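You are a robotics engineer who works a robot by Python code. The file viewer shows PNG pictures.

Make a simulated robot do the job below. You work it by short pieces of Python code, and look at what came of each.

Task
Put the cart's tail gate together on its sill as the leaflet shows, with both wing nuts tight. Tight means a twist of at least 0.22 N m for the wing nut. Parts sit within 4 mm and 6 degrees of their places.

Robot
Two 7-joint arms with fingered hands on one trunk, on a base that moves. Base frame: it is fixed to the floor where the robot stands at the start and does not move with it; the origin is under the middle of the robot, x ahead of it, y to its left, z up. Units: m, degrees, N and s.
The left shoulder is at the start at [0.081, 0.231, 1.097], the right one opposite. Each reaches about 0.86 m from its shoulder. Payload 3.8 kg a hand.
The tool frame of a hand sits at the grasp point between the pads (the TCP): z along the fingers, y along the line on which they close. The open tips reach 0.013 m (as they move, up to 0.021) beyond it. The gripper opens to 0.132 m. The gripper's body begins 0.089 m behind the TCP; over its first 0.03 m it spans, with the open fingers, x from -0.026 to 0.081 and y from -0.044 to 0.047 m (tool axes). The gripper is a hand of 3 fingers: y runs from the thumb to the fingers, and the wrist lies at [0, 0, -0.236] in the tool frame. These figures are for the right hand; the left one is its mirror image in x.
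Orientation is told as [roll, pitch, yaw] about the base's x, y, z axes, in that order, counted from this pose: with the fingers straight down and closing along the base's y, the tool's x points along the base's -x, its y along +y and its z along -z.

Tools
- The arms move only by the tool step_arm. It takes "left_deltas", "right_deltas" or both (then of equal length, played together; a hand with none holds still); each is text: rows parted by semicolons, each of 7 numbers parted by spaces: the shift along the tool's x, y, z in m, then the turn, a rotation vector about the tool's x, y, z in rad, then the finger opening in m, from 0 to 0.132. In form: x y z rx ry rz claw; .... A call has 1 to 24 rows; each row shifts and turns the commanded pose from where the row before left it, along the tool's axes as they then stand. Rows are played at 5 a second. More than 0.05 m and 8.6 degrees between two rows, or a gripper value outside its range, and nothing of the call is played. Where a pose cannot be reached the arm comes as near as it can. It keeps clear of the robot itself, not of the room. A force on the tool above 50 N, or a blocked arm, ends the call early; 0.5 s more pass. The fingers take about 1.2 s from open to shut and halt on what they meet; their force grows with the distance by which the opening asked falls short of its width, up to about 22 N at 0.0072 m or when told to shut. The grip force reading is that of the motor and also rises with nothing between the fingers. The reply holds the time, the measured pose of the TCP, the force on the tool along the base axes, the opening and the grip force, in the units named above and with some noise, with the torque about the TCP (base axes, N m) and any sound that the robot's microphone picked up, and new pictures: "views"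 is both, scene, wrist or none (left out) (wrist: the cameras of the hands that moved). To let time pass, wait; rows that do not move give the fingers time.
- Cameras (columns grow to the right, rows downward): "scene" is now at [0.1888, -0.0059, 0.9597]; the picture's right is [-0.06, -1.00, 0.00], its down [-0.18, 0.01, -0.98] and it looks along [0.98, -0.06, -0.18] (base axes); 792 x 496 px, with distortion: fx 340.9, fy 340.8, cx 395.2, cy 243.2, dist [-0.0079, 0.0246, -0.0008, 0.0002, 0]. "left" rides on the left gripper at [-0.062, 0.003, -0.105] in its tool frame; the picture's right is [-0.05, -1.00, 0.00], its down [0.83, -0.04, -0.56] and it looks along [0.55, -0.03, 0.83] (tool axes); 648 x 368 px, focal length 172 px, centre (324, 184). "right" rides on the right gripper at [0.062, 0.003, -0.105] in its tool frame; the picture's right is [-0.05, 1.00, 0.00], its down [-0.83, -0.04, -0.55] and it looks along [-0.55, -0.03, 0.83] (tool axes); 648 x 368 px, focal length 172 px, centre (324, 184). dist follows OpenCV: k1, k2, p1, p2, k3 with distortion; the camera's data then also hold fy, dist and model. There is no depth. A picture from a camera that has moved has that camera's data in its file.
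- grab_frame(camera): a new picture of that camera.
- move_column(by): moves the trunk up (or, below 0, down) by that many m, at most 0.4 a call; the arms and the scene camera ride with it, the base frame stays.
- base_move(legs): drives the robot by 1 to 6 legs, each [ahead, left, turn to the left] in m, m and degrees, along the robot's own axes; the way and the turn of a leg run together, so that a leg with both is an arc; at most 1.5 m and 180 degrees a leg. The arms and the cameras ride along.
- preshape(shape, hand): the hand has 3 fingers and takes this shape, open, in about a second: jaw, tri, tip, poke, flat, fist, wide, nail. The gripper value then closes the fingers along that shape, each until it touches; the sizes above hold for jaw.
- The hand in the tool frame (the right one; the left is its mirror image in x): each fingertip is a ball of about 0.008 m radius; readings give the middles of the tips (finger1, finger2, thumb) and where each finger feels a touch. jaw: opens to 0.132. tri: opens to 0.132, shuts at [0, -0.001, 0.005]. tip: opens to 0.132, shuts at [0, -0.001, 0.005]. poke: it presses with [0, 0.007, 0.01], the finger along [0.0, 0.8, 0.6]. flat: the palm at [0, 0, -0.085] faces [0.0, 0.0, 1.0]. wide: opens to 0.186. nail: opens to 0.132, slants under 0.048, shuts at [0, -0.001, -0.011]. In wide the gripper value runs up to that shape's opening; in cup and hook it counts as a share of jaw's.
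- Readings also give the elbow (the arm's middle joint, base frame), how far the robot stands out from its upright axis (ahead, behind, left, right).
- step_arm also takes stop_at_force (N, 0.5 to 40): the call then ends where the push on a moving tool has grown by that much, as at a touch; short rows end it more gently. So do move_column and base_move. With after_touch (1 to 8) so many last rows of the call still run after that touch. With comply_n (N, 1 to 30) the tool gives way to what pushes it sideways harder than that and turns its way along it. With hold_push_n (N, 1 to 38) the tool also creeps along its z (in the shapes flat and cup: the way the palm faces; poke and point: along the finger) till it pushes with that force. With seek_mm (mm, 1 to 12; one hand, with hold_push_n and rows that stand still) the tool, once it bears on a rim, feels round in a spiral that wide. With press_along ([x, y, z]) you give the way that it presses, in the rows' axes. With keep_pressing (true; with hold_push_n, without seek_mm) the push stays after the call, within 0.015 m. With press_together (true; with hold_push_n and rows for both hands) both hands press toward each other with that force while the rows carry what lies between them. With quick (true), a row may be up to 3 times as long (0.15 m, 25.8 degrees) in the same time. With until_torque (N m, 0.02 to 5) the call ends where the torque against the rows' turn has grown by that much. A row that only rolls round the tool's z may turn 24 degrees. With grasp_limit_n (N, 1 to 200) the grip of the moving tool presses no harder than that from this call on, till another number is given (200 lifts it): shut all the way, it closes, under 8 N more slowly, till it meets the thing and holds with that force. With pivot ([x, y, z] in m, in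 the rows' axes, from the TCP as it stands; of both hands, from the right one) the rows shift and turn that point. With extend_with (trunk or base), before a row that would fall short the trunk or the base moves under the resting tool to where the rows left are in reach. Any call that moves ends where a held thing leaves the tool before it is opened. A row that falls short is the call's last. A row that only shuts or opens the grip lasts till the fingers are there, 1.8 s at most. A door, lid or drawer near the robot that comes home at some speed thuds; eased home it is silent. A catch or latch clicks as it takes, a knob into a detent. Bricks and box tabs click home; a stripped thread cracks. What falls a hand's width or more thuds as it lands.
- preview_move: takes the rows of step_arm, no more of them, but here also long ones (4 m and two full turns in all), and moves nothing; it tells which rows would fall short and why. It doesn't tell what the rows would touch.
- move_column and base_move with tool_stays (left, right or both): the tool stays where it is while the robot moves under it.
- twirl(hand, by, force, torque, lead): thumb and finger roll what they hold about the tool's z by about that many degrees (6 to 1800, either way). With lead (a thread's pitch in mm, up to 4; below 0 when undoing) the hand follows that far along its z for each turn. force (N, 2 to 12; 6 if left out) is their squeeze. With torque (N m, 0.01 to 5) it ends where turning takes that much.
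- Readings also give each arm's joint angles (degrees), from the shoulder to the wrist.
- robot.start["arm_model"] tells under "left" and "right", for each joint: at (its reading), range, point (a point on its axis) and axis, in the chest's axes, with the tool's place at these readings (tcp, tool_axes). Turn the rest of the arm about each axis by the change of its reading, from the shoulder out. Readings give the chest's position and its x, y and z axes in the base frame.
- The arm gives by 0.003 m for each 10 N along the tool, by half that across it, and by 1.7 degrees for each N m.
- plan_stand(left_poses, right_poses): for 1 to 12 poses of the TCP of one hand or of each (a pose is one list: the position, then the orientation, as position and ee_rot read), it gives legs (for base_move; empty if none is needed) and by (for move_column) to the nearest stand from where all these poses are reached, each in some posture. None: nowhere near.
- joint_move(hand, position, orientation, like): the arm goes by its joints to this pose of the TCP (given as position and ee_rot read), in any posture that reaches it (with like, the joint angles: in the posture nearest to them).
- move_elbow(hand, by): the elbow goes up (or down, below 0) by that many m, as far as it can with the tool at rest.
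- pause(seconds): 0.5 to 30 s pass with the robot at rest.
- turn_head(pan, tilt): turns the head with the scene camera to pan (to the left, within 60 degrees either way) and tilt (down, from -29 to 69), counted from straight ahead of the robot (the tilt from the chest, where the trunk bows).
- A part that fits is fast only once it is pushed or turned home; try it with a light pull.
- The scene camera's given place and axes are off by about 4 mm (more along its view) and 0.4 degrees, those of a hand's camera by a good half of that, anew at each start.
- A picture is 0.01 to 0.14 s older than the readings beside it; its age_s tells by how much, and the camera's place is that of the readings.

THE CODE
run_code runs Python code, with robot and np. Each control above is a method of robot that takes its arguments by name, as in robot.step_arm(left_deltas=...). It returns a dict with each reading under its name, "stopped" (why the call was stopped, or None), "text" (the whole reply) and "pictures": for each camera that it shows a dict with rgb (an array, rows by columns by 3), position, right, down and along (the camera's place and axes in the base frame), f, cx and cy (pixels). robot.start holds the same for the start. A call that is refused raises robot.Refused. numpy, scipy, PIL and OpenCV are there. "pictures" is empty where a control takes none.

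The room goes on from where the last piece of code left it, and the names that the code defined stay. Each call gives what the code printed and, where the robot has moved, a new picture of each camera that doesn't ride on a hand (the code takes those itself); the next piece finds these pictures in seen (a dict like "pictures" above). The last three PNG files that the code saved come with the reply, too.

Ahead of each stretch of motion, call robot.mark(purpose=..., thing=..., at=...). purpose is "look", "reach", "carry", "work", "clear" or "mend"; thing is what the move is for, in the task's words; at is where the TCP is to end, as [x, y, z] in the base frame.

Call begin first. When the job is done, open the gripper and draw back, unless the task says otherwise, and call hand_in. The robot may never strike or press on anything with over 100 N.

Request:
begin()

```text
The code runs in /workdir/runs/start0.
time_s: 0.0
left_position: [0.4528, 0.2747, 1.1956]
left_ee_rot: [-0.1, 0.0, 0.2]
left_ft_force: [0.8, 0.1, -0.4]
left_ft_torque: [-0.04, -0.01, 0.02]
left_gripper_width: 0.1318
left_grip_force: 0.1
left_shape: jaw
left_fingertips: [[-0.0118, 0.0734, 0.0045], [0.012, 0.0742, 0.0052], [-0.0001, -0.0753, 0.0038]]
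left_joint angles: [163.4, 77.7, -98.8, 83.2, -54.8, 115.2, -47.7]
left_elbow: [0.2443, 0.4349, 1.2909]
right_position: [0.2941, -0.0775, 1.2126]
right_ee_rot: [-0.1, 0.1, 0.0]
right_ft_force: [0.5, -1.3, -0.1]
right_ft_torque: [0.02, -0.03, 0.02]
right_gripper_width: 0.1318
right_grip_force: 0.0
right_shape: jaw
right_fingertips: [[0.0122, 0.0735, 0.0046], [-0.0114, 0.0743, 0.0049], [-0.0001, -0.0753, 0.0038]]
right_joint angles: [153.0, 56.9, -57.8, 101.0, 139.7, -115.2, 7.2]
right_elbow: [0.3064, -0.3413, 1.3036]
trunk travel left (down, up): [-0.375, 0.107]
robot x, y, heading: [0.0019, 0.0017, 0.1]
stands out: [0.54, 0.28, 0.508, 0.409]
chest position: [0.0406, -0.0006, 1.0747]
chest axes: [[0.8929, 0.0, -0.4503], [0.0, 1.0, 0.0], [0.4503, 0.0, 0.8929]]
head pan, tilt: [-3.6, 10.1]
at 0 s; pictures: scene
```

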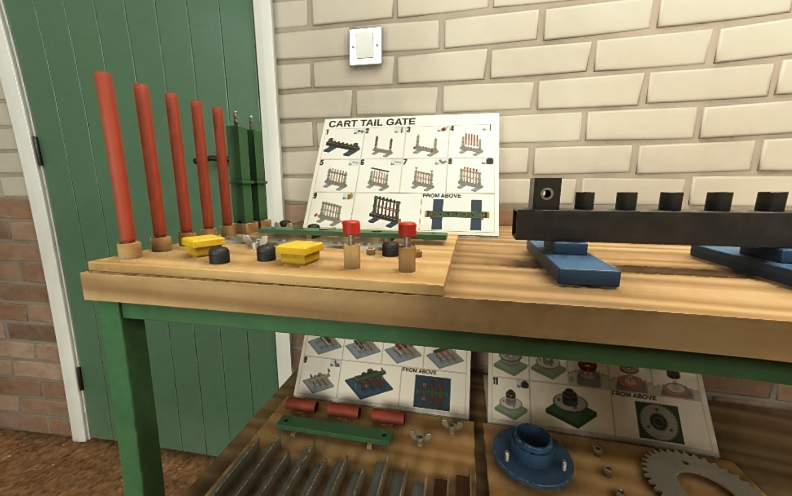

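```python
from PIL import Image
import cv2, json
print(robot.start.keys())
print(robot.start['arm_model'])
def save(img,name,scale=1,crop=None):
    if crop is not None:
        x0,y0,x1,y1=crop
        img=img[y0:y1,x0:x1]
    if scale!=1:
        img=cv2.resize(img,None,fx=scale,fy=scale,interpolation=cv2.INTER_CUBIC)
    Image.fromarray(img).save(name)
r=robot.grab_frame(camera='scene')
print(r.keys())
p=r['pictures']['scene']
print({k:v for k,v in p.items() if k!='rgb'})
save(p['rgb'],'leaf.png',6,(300,105,510,245))
rl=robot.grab_frame(camera='left'); rr=robot.grab_frame(camera='right')
save(rl['pictures']['left']['rgb'],'l.png',2); save(rr['pictures']['right']['rgb'],'r.png',2)
print({k:v for k,v in rl['pictures']['left'].items() if k!='rgb'})
print({k:v for k,v in rr['pictures']['right'].items() if k!='rgb'})
```

```text
dict_keys(['stopped', 'text', 'time_s', 'left_position', 'left_ee_rot', 'left_ft_force', 'left_ft_torque', 'left_gripper_width', 'left_grip_force', 'left_shape', 'left_fingertips', 'left_joint angles', 'left_elbow', 'right_position', 'right_ee_rot', 'right_ft_force', 'right_ft_torque', 'right_gripper_width', 'right_grip_force', 'right_shape', 'right_fingertips', 'right_joint angles', 'right_elbow', 'trunk travel left (down, up)', 'robot x, y, heading', 'stands out', 'chest position', 'chest axes', 'head pan, tilt', 'pictures', 'arm_model'])
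{'left': {'at': [163.39, 77.74, -98.81, 83.19, -54.76, 115.16, -47.72], 'range': [[-66.0, 170.0], [-23.0, 147.0], [-147.0, 147.0], [2.0, 144.0], [-164.0, 164.0], [-115.0, 115.0], [-172.0, 172.0]], 'point': [[0.02, 0.1739, 0.0], [0.0258, 0.2311, 0.0382], [0.0394, 0.2981, 0.1066], [0.0828, 0.4339, 0.2841], [0.1242, 0.3987, 0.3677], [0.2065, 0.2757, 0.5057], [0.2313, 0.2757, 0.4566]], 'axis': [[0.0, -0.9553, -0.2955], [-0.9583, -0.0845, 0.273], [-0.1405, -0.6926, -0.7075], [0.9089, 0.1932, -0.3697], [-0.4066, 0.6079, -0.682], [0.6003, 0.7405, 0.3021], [-0.4505, 0.001, 0.8928]], 'slides': [False, False, False, False, False, False, False], 'tcp': [0.313, 0.2755, 0.2947], 'tool_axes': [[-0.8928, -0.001, -0.4505], [-0.0005, 1.0, -0.0013], [0.4505, -0.001, -0.8928]]}, 'right': {'at': [152.99, 56.93, -57.75, 100.97, 139.67, -115.17, 7.17], 'range': [[-66.0, 170.0], [-23.0, 147.0], [-147.0, 147.0], [2.0, 144.0], [-164.0, 164.0], [-115.0, 115.0], [-172.0, 172.0]], 'point': [[0.02, -0.1739, 0.0], [0.0293, -0.2315, 0.0368], [0.063, -0.271, 0.1184], [0.1351, -0.3385, 0.3235], [0.1161, -0.2601, 0.3822], [0.057, -0.0785, 0.449], [0.0817, -0.0784, 0.3999]], 'axis': [[0.0, -0.9553, 0.2955], [0.8909, -0.1342, -0.4339], [0.3492, -0.4083, 0.8434], [-0.9084, -0.3683, 0.1979], [-0.2921, 0.8977, 0.3298], [0.8861, 0.1242, 0.4465], [0.4499, 0.0008, -0.8931]], 'slides': [False, False, False, False, False, False, False], 'tcp': [0.1633, -0.0783, 0.2379], 'tool_axes': [[-0.8931, 0.0007, -0.4499], [0.0002, 1.0, 0.001], [0.4499, 0.0008, -0.8931]]}}
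dict_keys(['stopped', 'text', 'taken', 'pictures'])
{'position': array([ 0.1888, -0.0059,  0.9597]), 'right': array([-0.063, -0.998,  0.   ]), 'down': array([-0.1755,  0.0111, -0.9844]), 'along': array([ 0.9825, -0.062 , -0.1759]), 'f': 340.9, 'cx': 395.2, 'cy': 243.2, 'fy': 340.8, 'dist': array([-0.0079,  0.0246, -0.0008,  0.0002,  0.    ]), 'model': 'radial', 'age_s': 0.073}
{'position': array([0.5159, 0.278 , 1.3016]), 'right': array([ 0.0537, -0.9986,  0.001 ]), 'down': array([-0.831 , -0.0441,  0.5546]), 'along': array([-0.5537, -0.0306, -0.8322]), 'f': 171.9, 'cx': 324.0, 'cy': 184.0, 'age_s': 0.09}
{'position': array([ 0.2305, -0.0745,  1.3179]), 'right': array([5.170e-02, 9.986e-01, 3.000e-04]), 'down': array([ 0.831 , -0.0432,  0.5547]), 'along': array([ 0.554 , -0.0284, -0.8321]), 'f': 171.9, 'cx': 324.0, 'cy': 184.0, 'age_s': 0.098}
at 0 s; pictures: leaf.png, l.png, r.png
```

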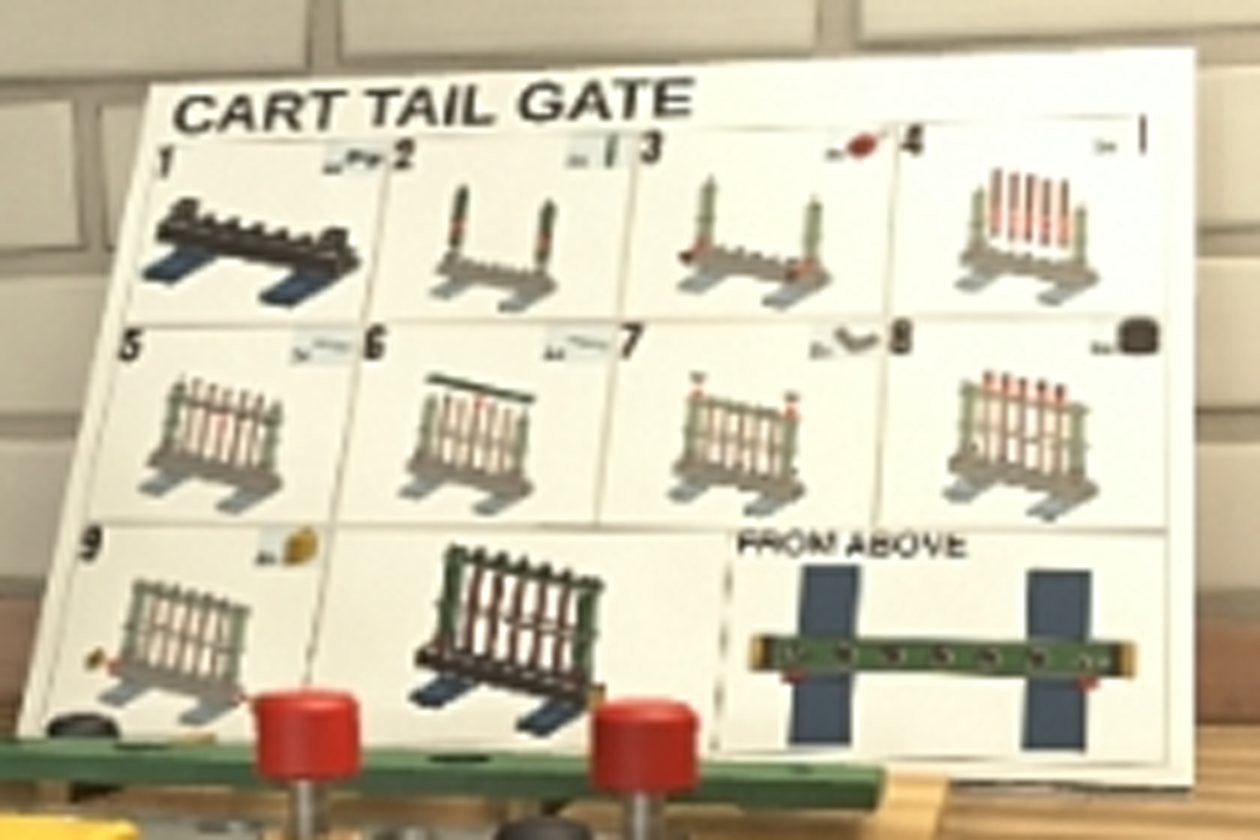

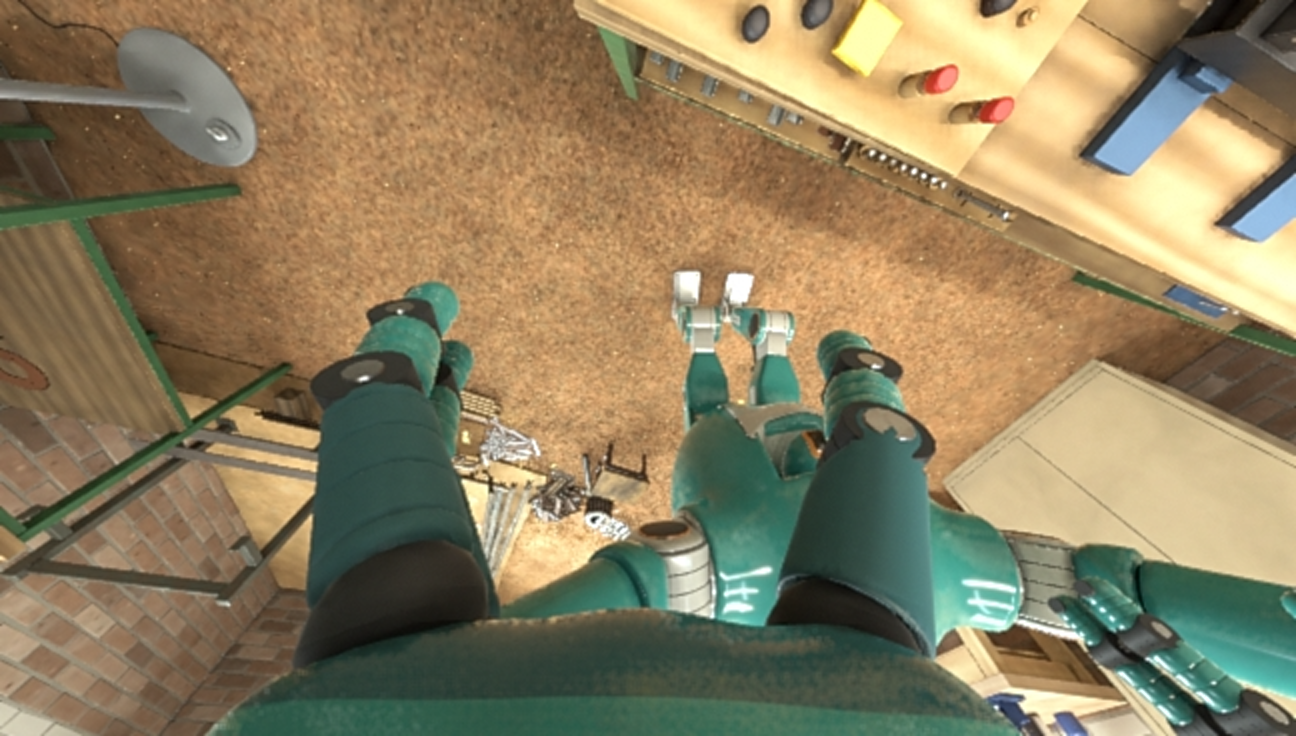

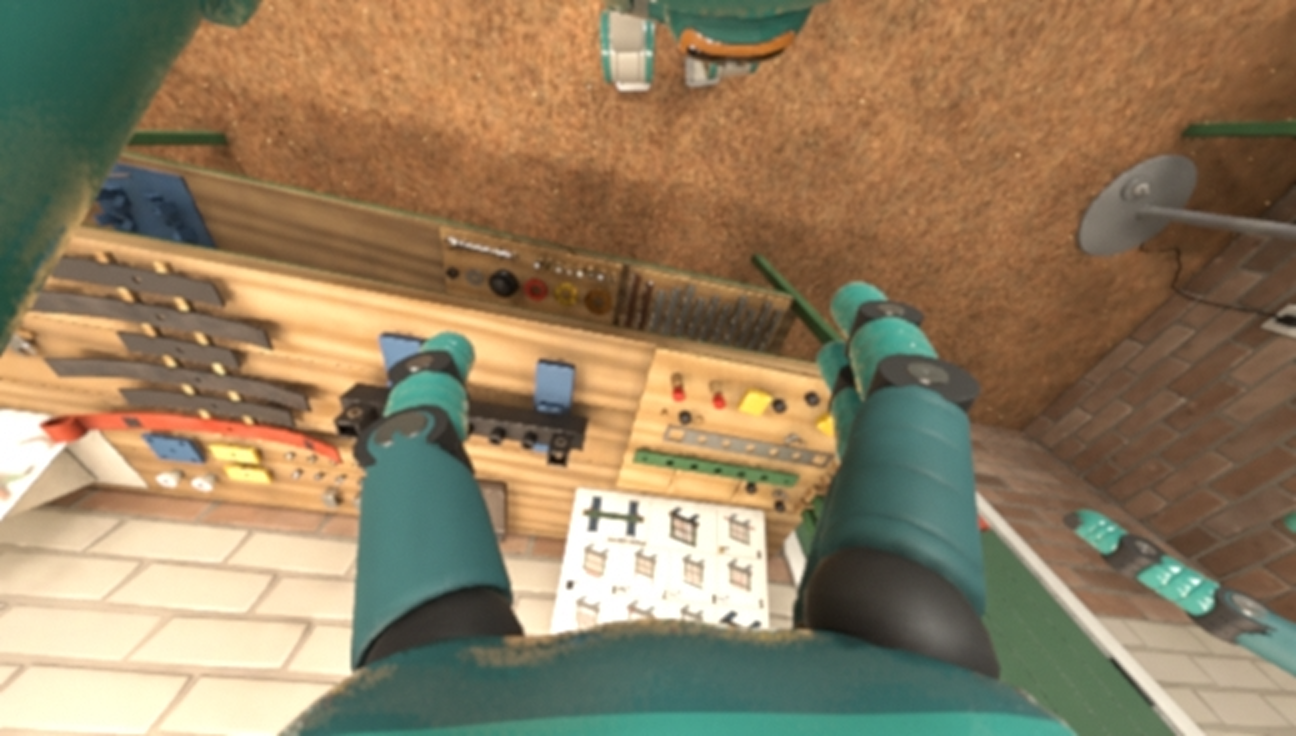

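```python
from scipy.spatial.transform import Rotation as Rot
from scipy.optimize import least_squares
np.set_printoptions(precision=4,suppress=True,linewidth=160)
def camR(p): return np.array([p['right'],p['down'],p['along']],float)
def Kmat(p): return np.array([[p['f'],0,p['cx']],[0,p.get('fy',p['f']),p['cy']],[0,0,1.]])
def ray(p,u,v):
    if 'dist' in p and p['dist'] is not None:
        x,y=cv2.undistortPoints(np.array([[[u,v]]],float),Kmat(p),np.array(p['dist'],float))[0,0]
    else:
        x=(u-p['cx'])/p['f']; y=(v-p['cy'])/p['f']
    d=camR(p).T@np.array([x,y,1.]); return np.array(p['position'],float),d/np.linalg.norm(d)
def proj(p,X):
    X=np.atleast_2d(np.array(X,float)); c=(X-np.array(p['position']))@camR(p).T
    x=c[:,0]/c[:,2]; y=c[:,1]/c[:,2]
    if 'dist' in p and p['dist'] is not None:
        k1,k2,p1,p2,k3=p['dist']; r2=x*x+y*y; s=1+k1*r2+k2*r2**2+k3*r2**3
        x,y=x*s+2*p1*x*y+p2*(r2+2*x*x), y*s+p1*(r2+2*y*y)+2*p2*x*y
    return np.stack([p['cx']+p['f']*x,p['cy']+p.get('fy',p['f'])*y],1)
def tri(obs):
    A=np.zeros((3,3));b=np.zeros(3)
    for p,u,v in obs:
        o,d=ray(p,u,v);M=np.eye(3)-np.outer(d,d);A+=M;b+=M@o
    X=np.linalg.solve(A,b)
    return X,[np.round(proj(p,X)[0]-[u,v],1) for p,u,v in obs]
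def onz(p,u,v,z):
    o,d=ray(p,u,v); return o+d*(z-o[2])/d[2]
S0=p;L0=rl['pictures']['left'];R0=rr['pictures']['right']
print(tri([(S0,351,222),(L0,941/2,78/2),(R0,718/2,400/2)]))
print(tri([(S0,407,223),(L0,996/2,109/2),(R0,679/2,393/2)]))
print('tray corner',tri([(S0,444,287),(L0,960/2,175/2),(R0,657/2,350/2)]))
print('foot corner',tri([(S0,620,273),(L0,1128/2,176/2),(R0,538/2,361/2)]))
save(S0['rgb'],'a.png',4,(60,60,360,300))
save(S0['rgb'],'b.png',4,(480,140,792,320))
save(R0['rgb'],'c.png',6,(290,160,440,280))
```

```text
(array([0.5716, 0.0192, 0.9105]), [array([0.4, 4.7]), array([1.8, 1.9]), array([1.4, 1.5])])
(array([ 0.5532, -0.0415,  0.9117]), [array([-0.2,  4.4]), array([1.8, 1.7]), array([1. , 1.3])])
tray corner (array([ 0.5016, -0.0737,  0.8606]), [array([ 0.9, -0.4]), array([ 0. , -0.3]), array([ 0.2, -0.2])])
foot corner (array([ 0.5102, -0.2577,  0.8672]), [array([2.1, 1.4]), array([0.9, 0.1]), array([0.9, 0.4])])
at 0 s; pictures: a.png, b.png, c.png
```

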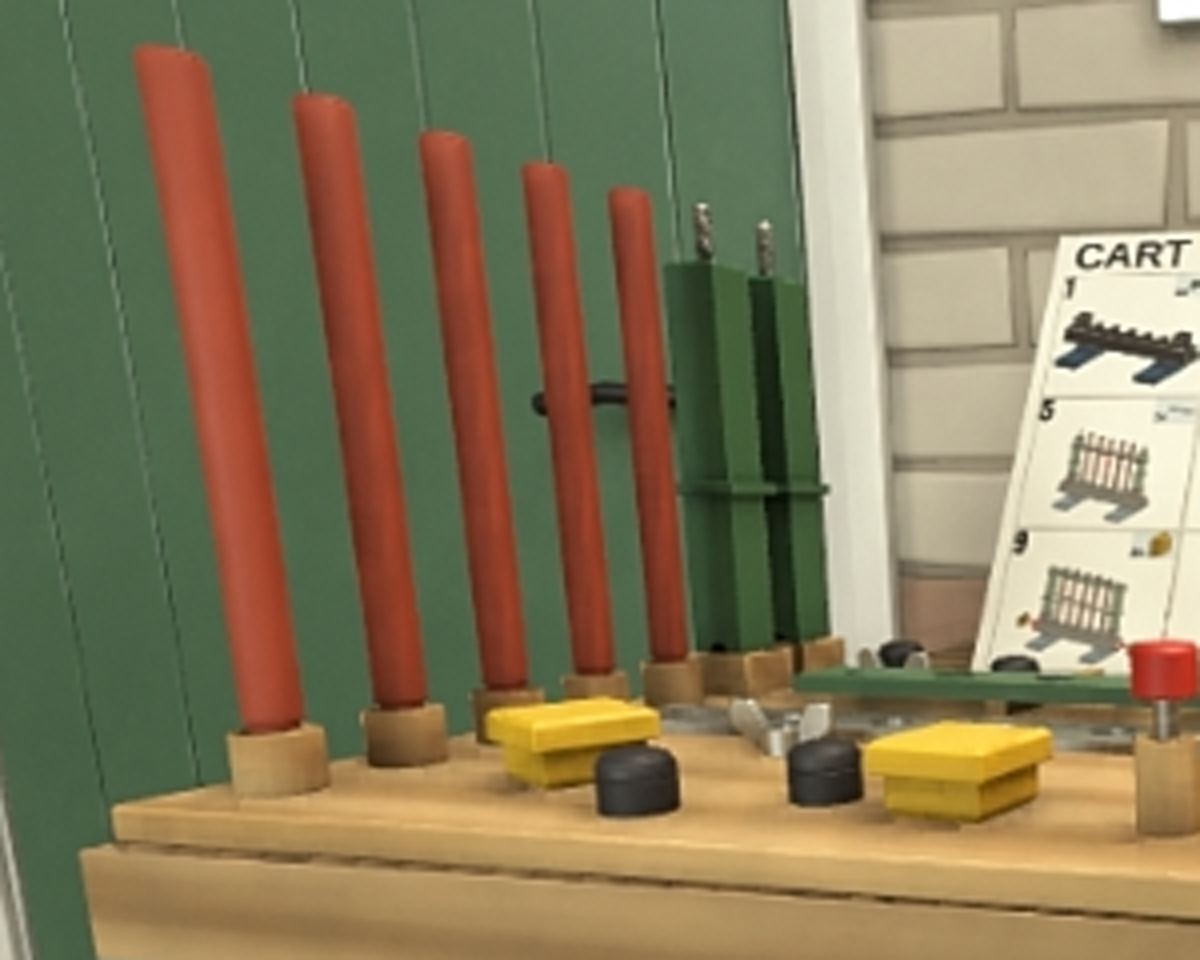

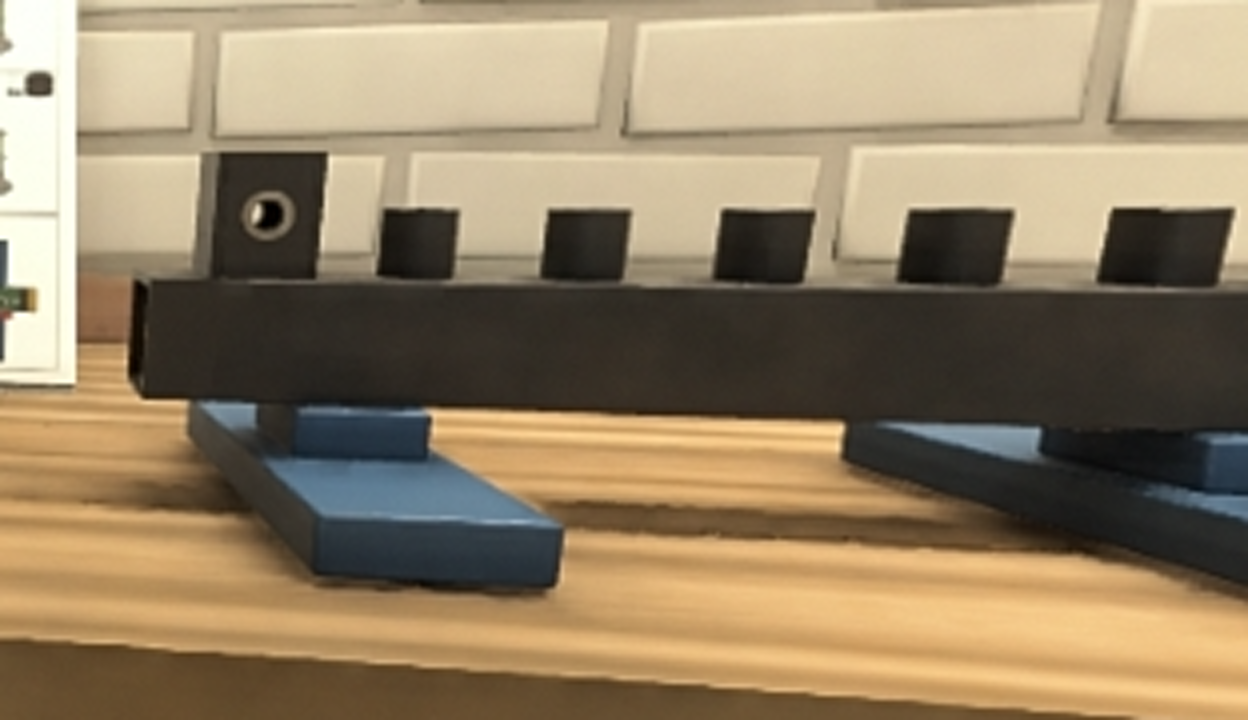

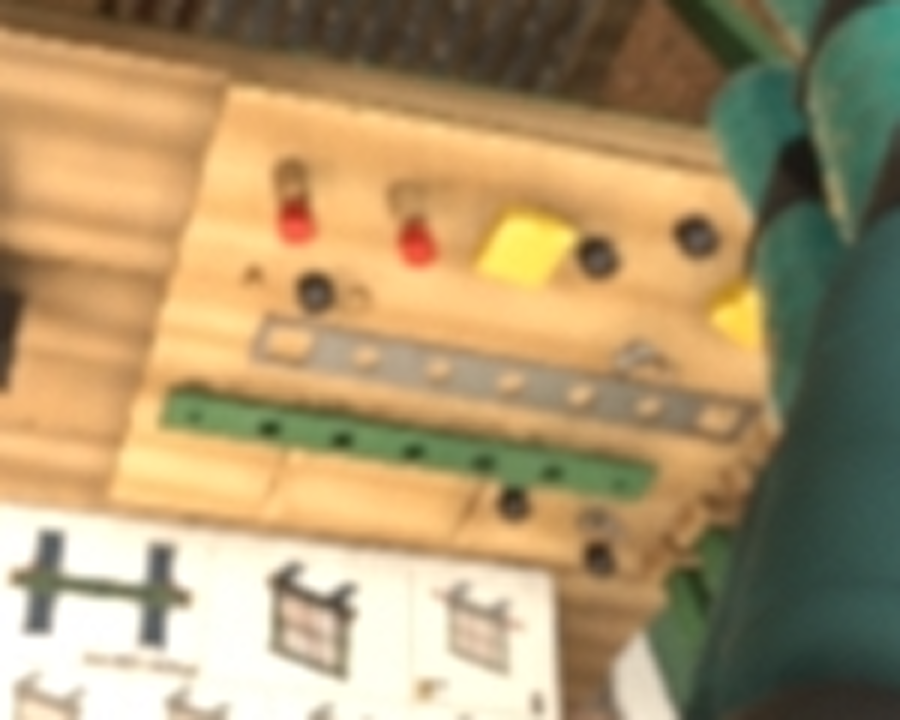

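```python
print('tray FL',onz(S0,88.5,261.5,0.861))
print('tray FR',onz(S0,444,287,0.861), onz(R0,657/2,350/2,0.861), onz(L0,960/2,175/2,0.861))
print('tray BR',onz(R0,290+112/6,160+497/6,0.861))
print('table edge L0',[onz(L0,u/2,v/2,0.85) for u,v in [(590,5),(960,178),(1296,333)]])
print('table edge R0',[onz(R0,u/2,v/2,0.85) for u,v in [(100,230),(450,302),(820,370)]])
for nm,(u,v) in dict(b1=(130,256),b2=(161,249),b3=(187,244)).items(): print(nm,onz(S0,u,v,0.861))
for nm,(u,v) in dict(sL=(586,425),sR=(345,392),sockL=(562,447),sockR=(350,420)).items(): print(nm,onz(R0,u/2,v/2,0.93))
print('sock',tri([(S0,547,178),(R0,560/2,449/2)]))
save(R0['rgb'],'c.png',8,(150,160,310,250))
save(L0['rgb'],'b.png',4,(320,0,648,170))
```

```text
tray FL [0.6326 0.3514 0.861 ]
tray FR [ 0.4991 -0.0723  0.861 ] [ 0.5021 -0.0745  0.861 ] [ 0.5011 -0.0737  0.861 ]
tray BR [ 0.8236 -0.1686  0.861 ]
table edge L0 [array([0.6161, 0.3367, 0.85  ]), array([ 0.4978, -0.0842,  0.85  ]), array([ 0.3285, -0.6938,  0.85  ])]
table edge R0 [array([ 0.2917, -0.7852,  0.85  ]), array([ 0.4123, -0.3712,  0.85  ]), array([0.5606, 0.1914, 0.85  ])]
b1 [0.6632 0.3237 0.861 ]
b2 [0.7118 0.3127 0.861 ]
b3 [0.7531 0.2968 0.861 ]
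sL [ 0.5881 -0.1875  0.93  ]
sR [ 0.5074 -0.52    0.93  ]
sockL [ 0.6334 -0.2331  0.93  ]
sockR [ 0.5595 -0.5412  0.93  ]
sock (array([ 0.6025, -0.221 ,  0.9646]), [array([1.7, 0.2]), array([0.6, 0.2])])
at 0 s; pictures: c.png, b.png
```

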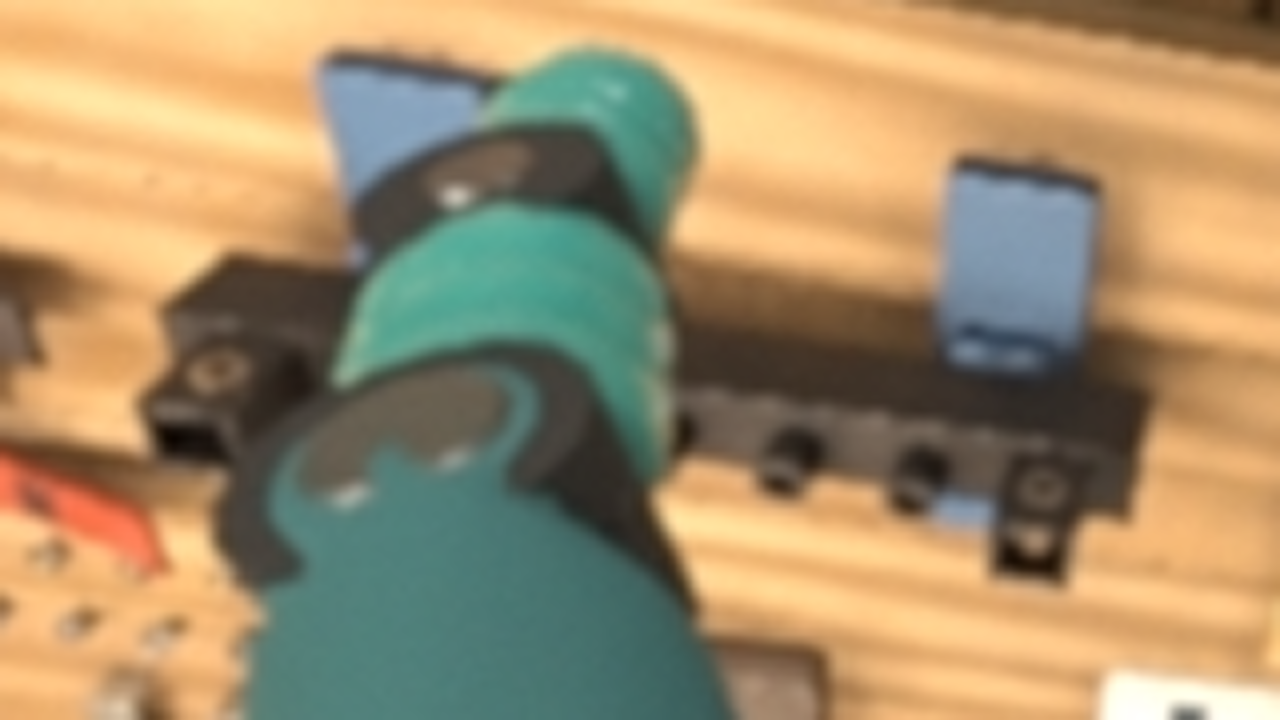

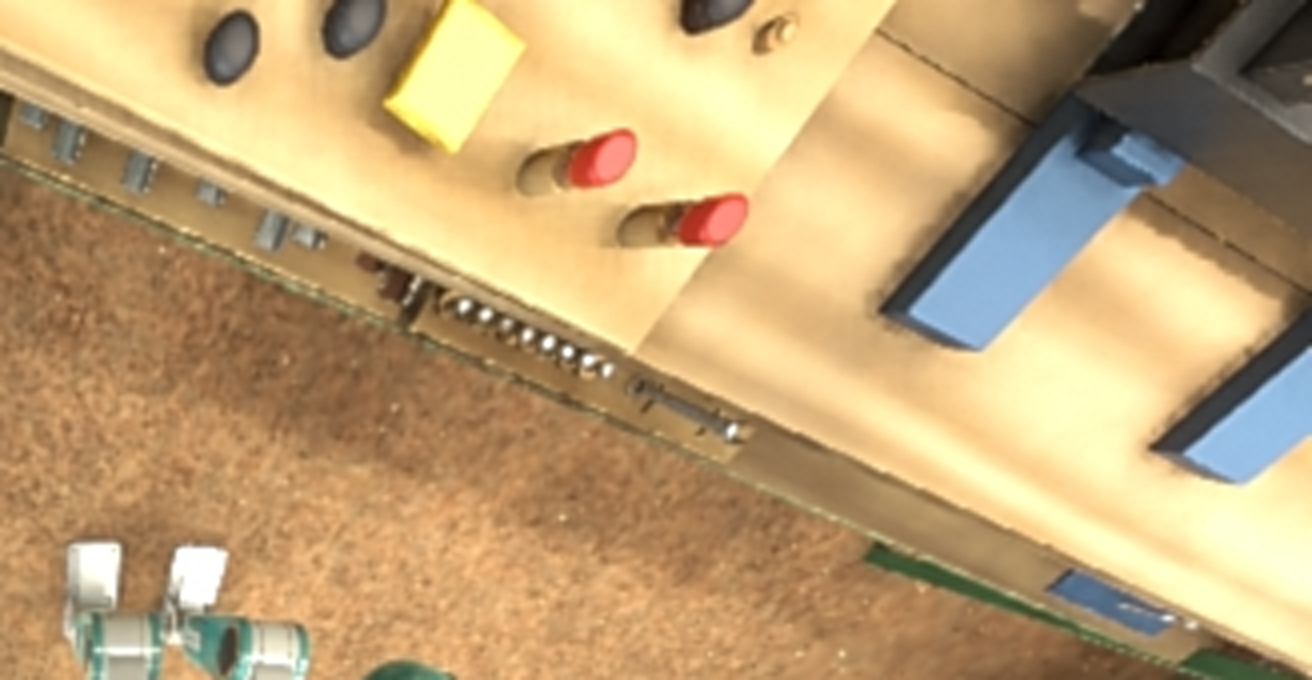

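```python
def show(r,keys=None):
    for k,v in r.items():
        if k in('text','pictures','arm_model'): continue
        if keys is None or any(s in k for s in keys): print(k,':',np.round(v,4).tolist() if isinstance(v,np.ndarray) else v)
robot.mark(purpose='look',thing='parts tray and sill',at=[0.45,0.27,1.30])
r=robot.move_column(by=0.107)
print(r['text'])
```

```text
time_s: 1.9
left_position: [0.4535, 0.2764, 1.2989]
left_ee_rot: [0.0, 0.2, 0.0]
left_ft_force: [0.4, 0.0, -0.7]
left_ft_torque: [-0.01, -0.01, 0.01]
left_gripper_width: 0.1318
left_grip_force: 0.0
left_shape: jaw
left_fingertips: [[-0.0118, 0.0734, 0.0045], [0.012, 0.0742, 0.0052], [-0.0001, -0.0753, 0.0038]]
left_joint angles: [130.3, 66.6, -87.9, 69.4, -60.6, 114.8, -55.6]
left_elbow: [0.22, 0.4038, 1.3994]
right_position: [0.2967, -0.079, 1.3167]
right_ee_rot: [0.1, 0.6, 0.0]
right_ft_force: [-0.6, 0.1, 0.9]
right_ft_torque: [0.0, 0.0, 0.03]
right_gripper_width: 0.1318
right_grip_force: 0.1
right_shape: jaw
right_fingertips: [[0.0122, 0.0735, 0.0046], [-0.0114, 0.0743, 0.0049], [-0.0001, -0.0753, 0.0038]]
right_joint angles: [128.7, 52.6, -58.9, 93.8, 132.5, -115.1, -4.4]
right_elbow: [0.2552, -0.3349, 1.4071]
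trunk travel left (down, up): [-0.482, 0.0]
robot x, y, heading: [0.0018, 0.0017, 0.1]
stands out: [0.542, 0.28, 0.476, 0.408]
chest position: [-0.0178, -0.0002, 1.1832]
chest axes: [[0.9924, 0.0, -0.1233], [0.0, 1.0, 0.0001], [0.1233, -0.0001, 0.9924]]
head pan, tilt: [-3.6, 10.1]
at 2 s; pictures: scene
```

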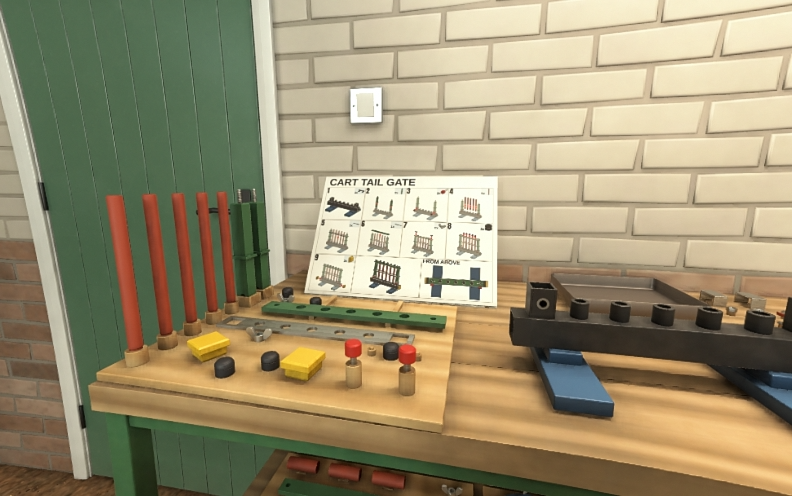

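```python
S1=seen['scene']; print({k:v for k,v in S1.items() if k!='rgb'})
AM=robot.start['arm_model']
def fk_chest(hand,q,full=False):
    m=AM[hand]; R=np.eye(3); t=np.zeros(3); pts=[];axs=[]
    for i in range(7):
        a=np.array(m['axis'][i]);a=a/np.linalg.norm(a); pnt=np.array(m['point'][i])
        pts.append(R@pnt+t);axs.append(R@a)
        Ri=Rot.from_rotvec(a*np.radians(q[i]-m['at'][i])).as_matrix()
        t=t+R@(pnt-Ri@pnt); R=R@Ri
    P=R@np.array(m['tcp'])+t; T=R@np.array(m['tool_axes']).T
    return (P,T,np.array(pts),np.array(axs)) if full else (P,T)
R_DOWN=np.diag([-1.,1,-1])
def rpy2R(rpy): return Rot.from_euler('xyz',rpy,degrees=True).as_matrix()@R_DOWN
def R2rpy(R): return Rot.from_matrix(R@R_DOWN.T).as_euler('xyz',degrees=True)
for h in('left','right'):
    P,T=fk_chest(h,r[h+'_joint angles']); C=np.array(r['chest axes']).T
    print(h,C@P+r['chest position'],r[h+'_position'],R2rpy(C@T))
    print(np.linalg.norm(np.diff(np.array(AM[h]['point']),axis=0),axis=1))
save(S1['rgb'],'a.png',4,(90,170,390,410))
save(S1['rgb'],'b.png',6,(300,170,510,310))
save(S1['rgb'],'c.png',5,(250,280,470,410))
```

```text
{'position': array([ 0.2021, -0.006 ,  1.0997]), 'right': array([-0.063 , -0.998 , -0.0001]), 'down': array([-0.1755,  0.0111, -0.9844]), 'along': array([ 0.9825, -0.062 , -0.1758]), 'f': 340.9, 'cx': 395.2, 'cy': 243.2, 'fy': 340.8, 'dist': array([-0.0079,  0.0246, -0.0008,  0.0002,  0.    ]), 'model': 'radial', 'age_s': 0.096}
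left [0.4542 0.2753 1.2986] [0.4535, 0.2764, 1.2989] [-0.0445  0.3692 -0.0711]
[0.069  0.0967 0.2277 0.0997 0.2024 0.055 ]
right [ 0.2961 -0.0787  1.317 ] [0.2967, -0.079, 1.3167] [ 0.0753  0.5884 -0.0718]
[0.069  0.0967 0.2276 0.0998 0.2023 0.055 ]
at 2 s; pictures: a.png, b.png, c.png
```

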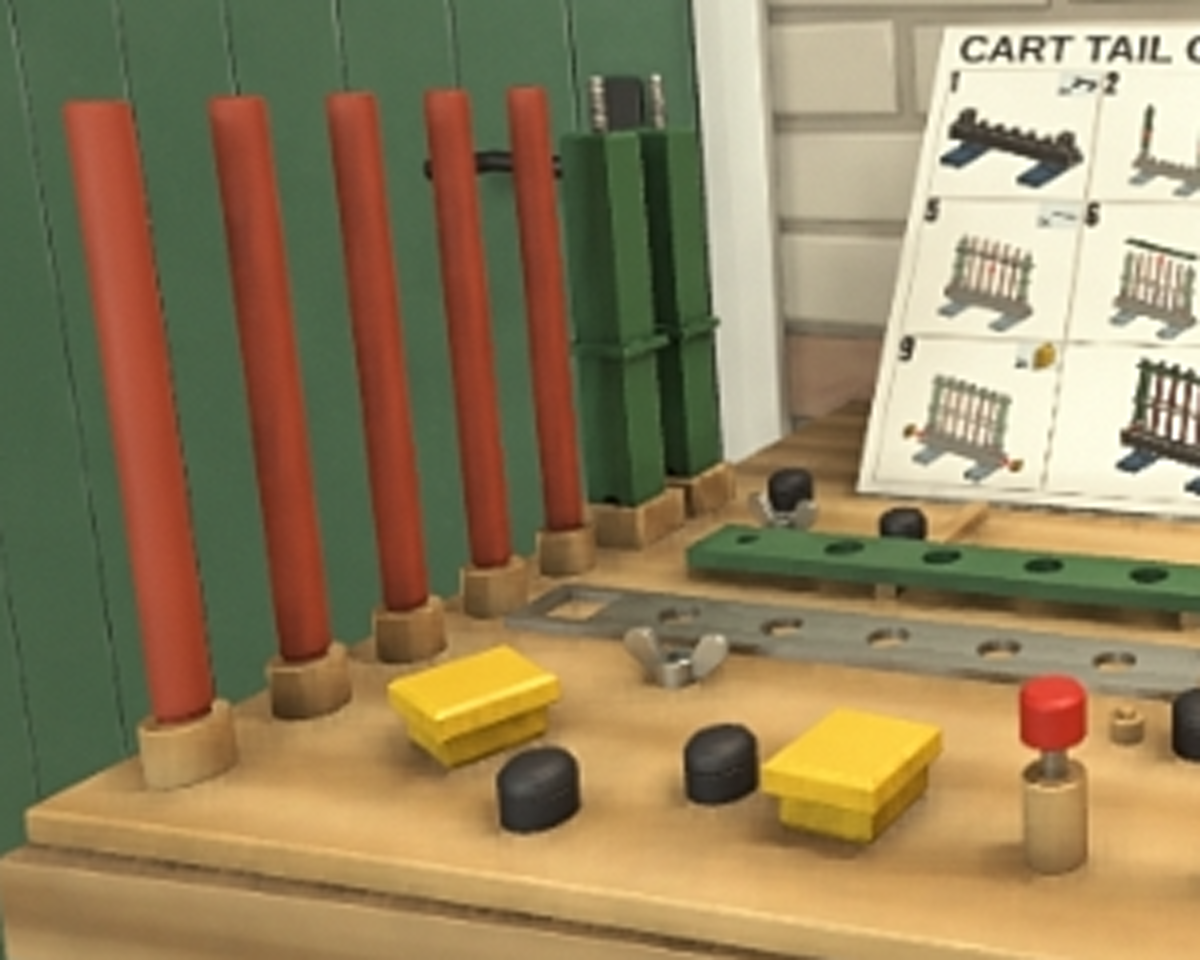

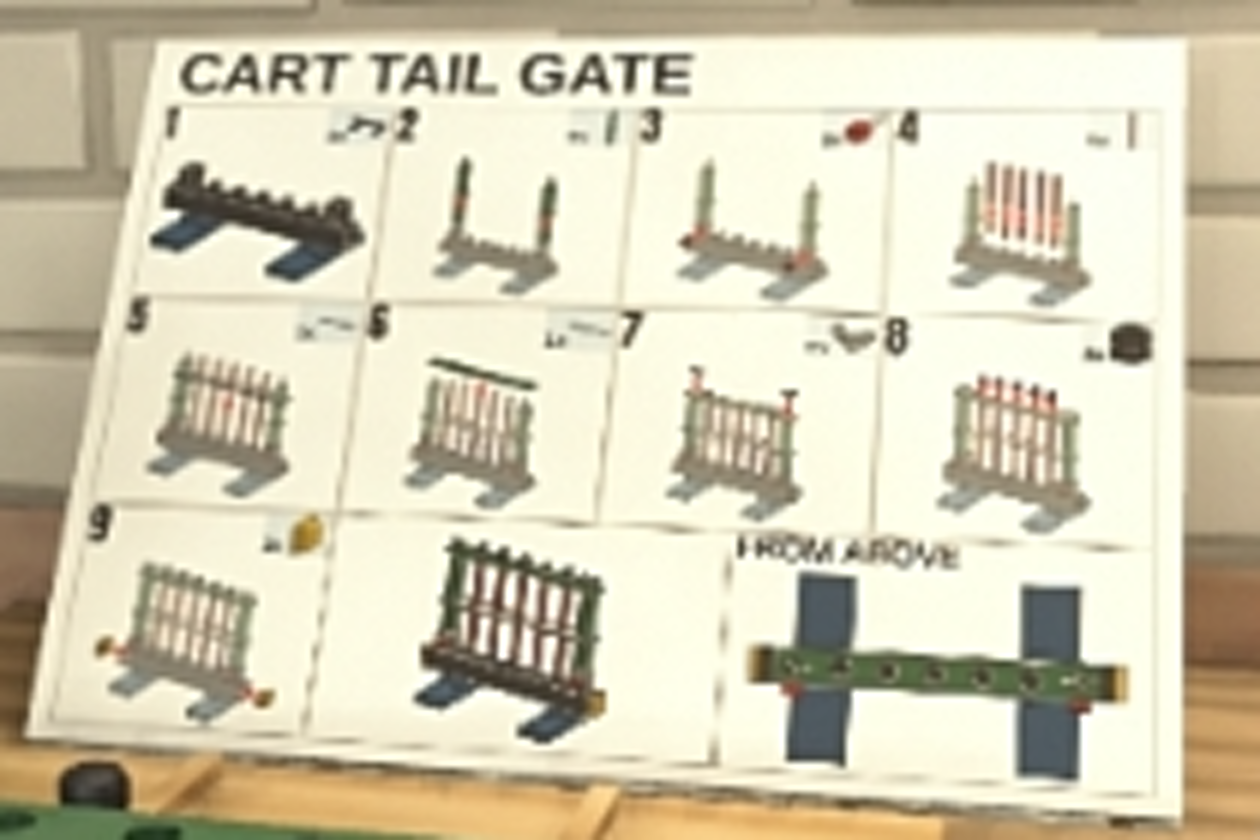

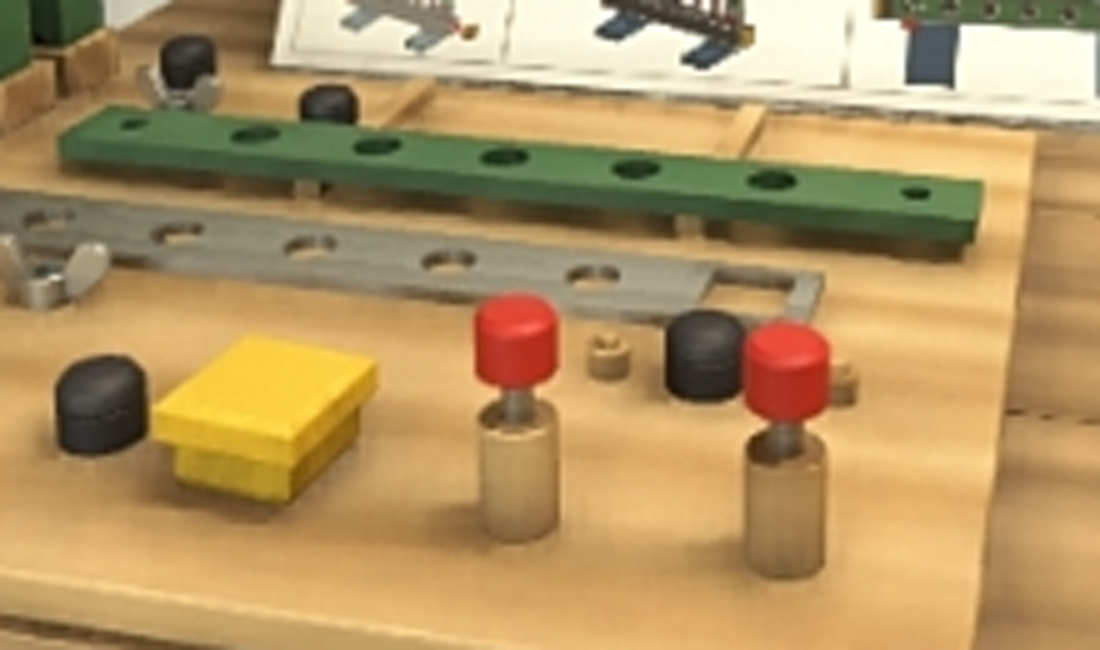

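```python
TH=np.radians(-15.8); O=np.array([0.501,-0.074,0.])
RT=Rot.from_euler('z',TH).as_matrix()
def toT(X): return (np.array(X)-O)@RT
def toB(X): return np.array(X)@RT.T+O
def A0(u,v): return (S0,60+u/4,60+v/4)
def A1(u,v): return (S1,90+u/4,170+v/4)
pts=dict(bar1=(A0(172,52),A1(97,103)),bar2=(A0(323,98),A1(238,98)),bar3=(A0(446,134),A1(352,95)),bar4=(A0(546,166),A1(448,92)),bar5=(A0(630,190),A1(527,89)),
 stud1=(A0(702,203),A1(597,75)),stud2=(A0(764,221),A1(655,73)),post1=(A0(705,263),A1(600,134)),collar1=(A0(728,490),A1(622,350)),
 hold1=(A0(738,656),A1(637,512)),yel2=(A0(978,757),A1(875,785)),cap1=(A0(638,752),A1(538,760)),cap2=(A0(825,745),A1(720,735)))
for k,v in pts.items():
    X,e=tri(list(v)); print(k,toT(X),e)
X,e=tri([(S0,480+268/4,140+213/4),(S1,541.5,302.5)]);print('pinhole',toT(X),e)
X,e=tri([(S0,480+562/4,140+527/4),(S1,613,403)]);print('foot',toT(X),e)
L1=robot.grab_frame(camera='left')['pictures']['left'];R1=robot.grab_frame(camera='right')['pictures']['right']
save(S1['rgb'],'a.png',4,(490,250,792,430))
save(L1['rgb'],'b.png',2);save(R1['rgb'],'c.png',2)
```

```text
bar1 [0.0296 0.4026 1.0832] [array([-0.,  0.]), array([ 0.1, -0. ])]
bar2 [0.0749 0.4022 1.0833] [array([0.2, 0.1]), array([-0.1, -0. ])]
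bar3 [0.1181 0.3996 1.0831] [array([0., 0.]), array([ 0., -0.])]
bar4 [0.165  0.4008 1.0829] [array([0.2, 0.1]), array([-0.1, -0. ])]
bar5 [0.2083 0.3994 1.0829] [array([0., 0.]), array([ 0., -0.])]
stud1 [0.26   0.4034 1.0879] [array([0.1, 0. ]), array([-0.1, -0. ])]
stud2 [0.3038 0.4027 1.0881] [array([-0.1,  0. ]), array([ 0.1, -0. ])]
post1 [0.2549 0.4006 1.061 ] [array([0.2, 0. ]), array([-0.1, -0. ])]
collar1 [0.2511 0.3954 0.9593] [array([0.2, 0. ]), array([-0.1, -0. ])]
hold1 [0.2398 0.3874 0.8831] [array([ 0.8, -0. ]), array([-0.8,  0.1])]
yel2 [0.0381 0.1647 0.8833] [array([ 0.5, -0. ]), array([-0.5,  0. ])]
cap1 [0.0337 0.2756 0.8809] [array([-0.1,  0. ]), array([ 0.2, -0.1])]
cap2 [0.0616 0.2302 0.8798] [array([-0.1,  0. ]), array([ 0.1, -0.1])]
pinhole [ 0.1463 -0.1137  0.946 ] [array([-1.1,  0. ]), array([1. , 0.1])]
foot [ 0.0621 -0.173   0.8691] [array([-0.9, -0.1]), array([0.8, 0.2])]
at 2 s; pictures: a.png, b.png, c.png
```

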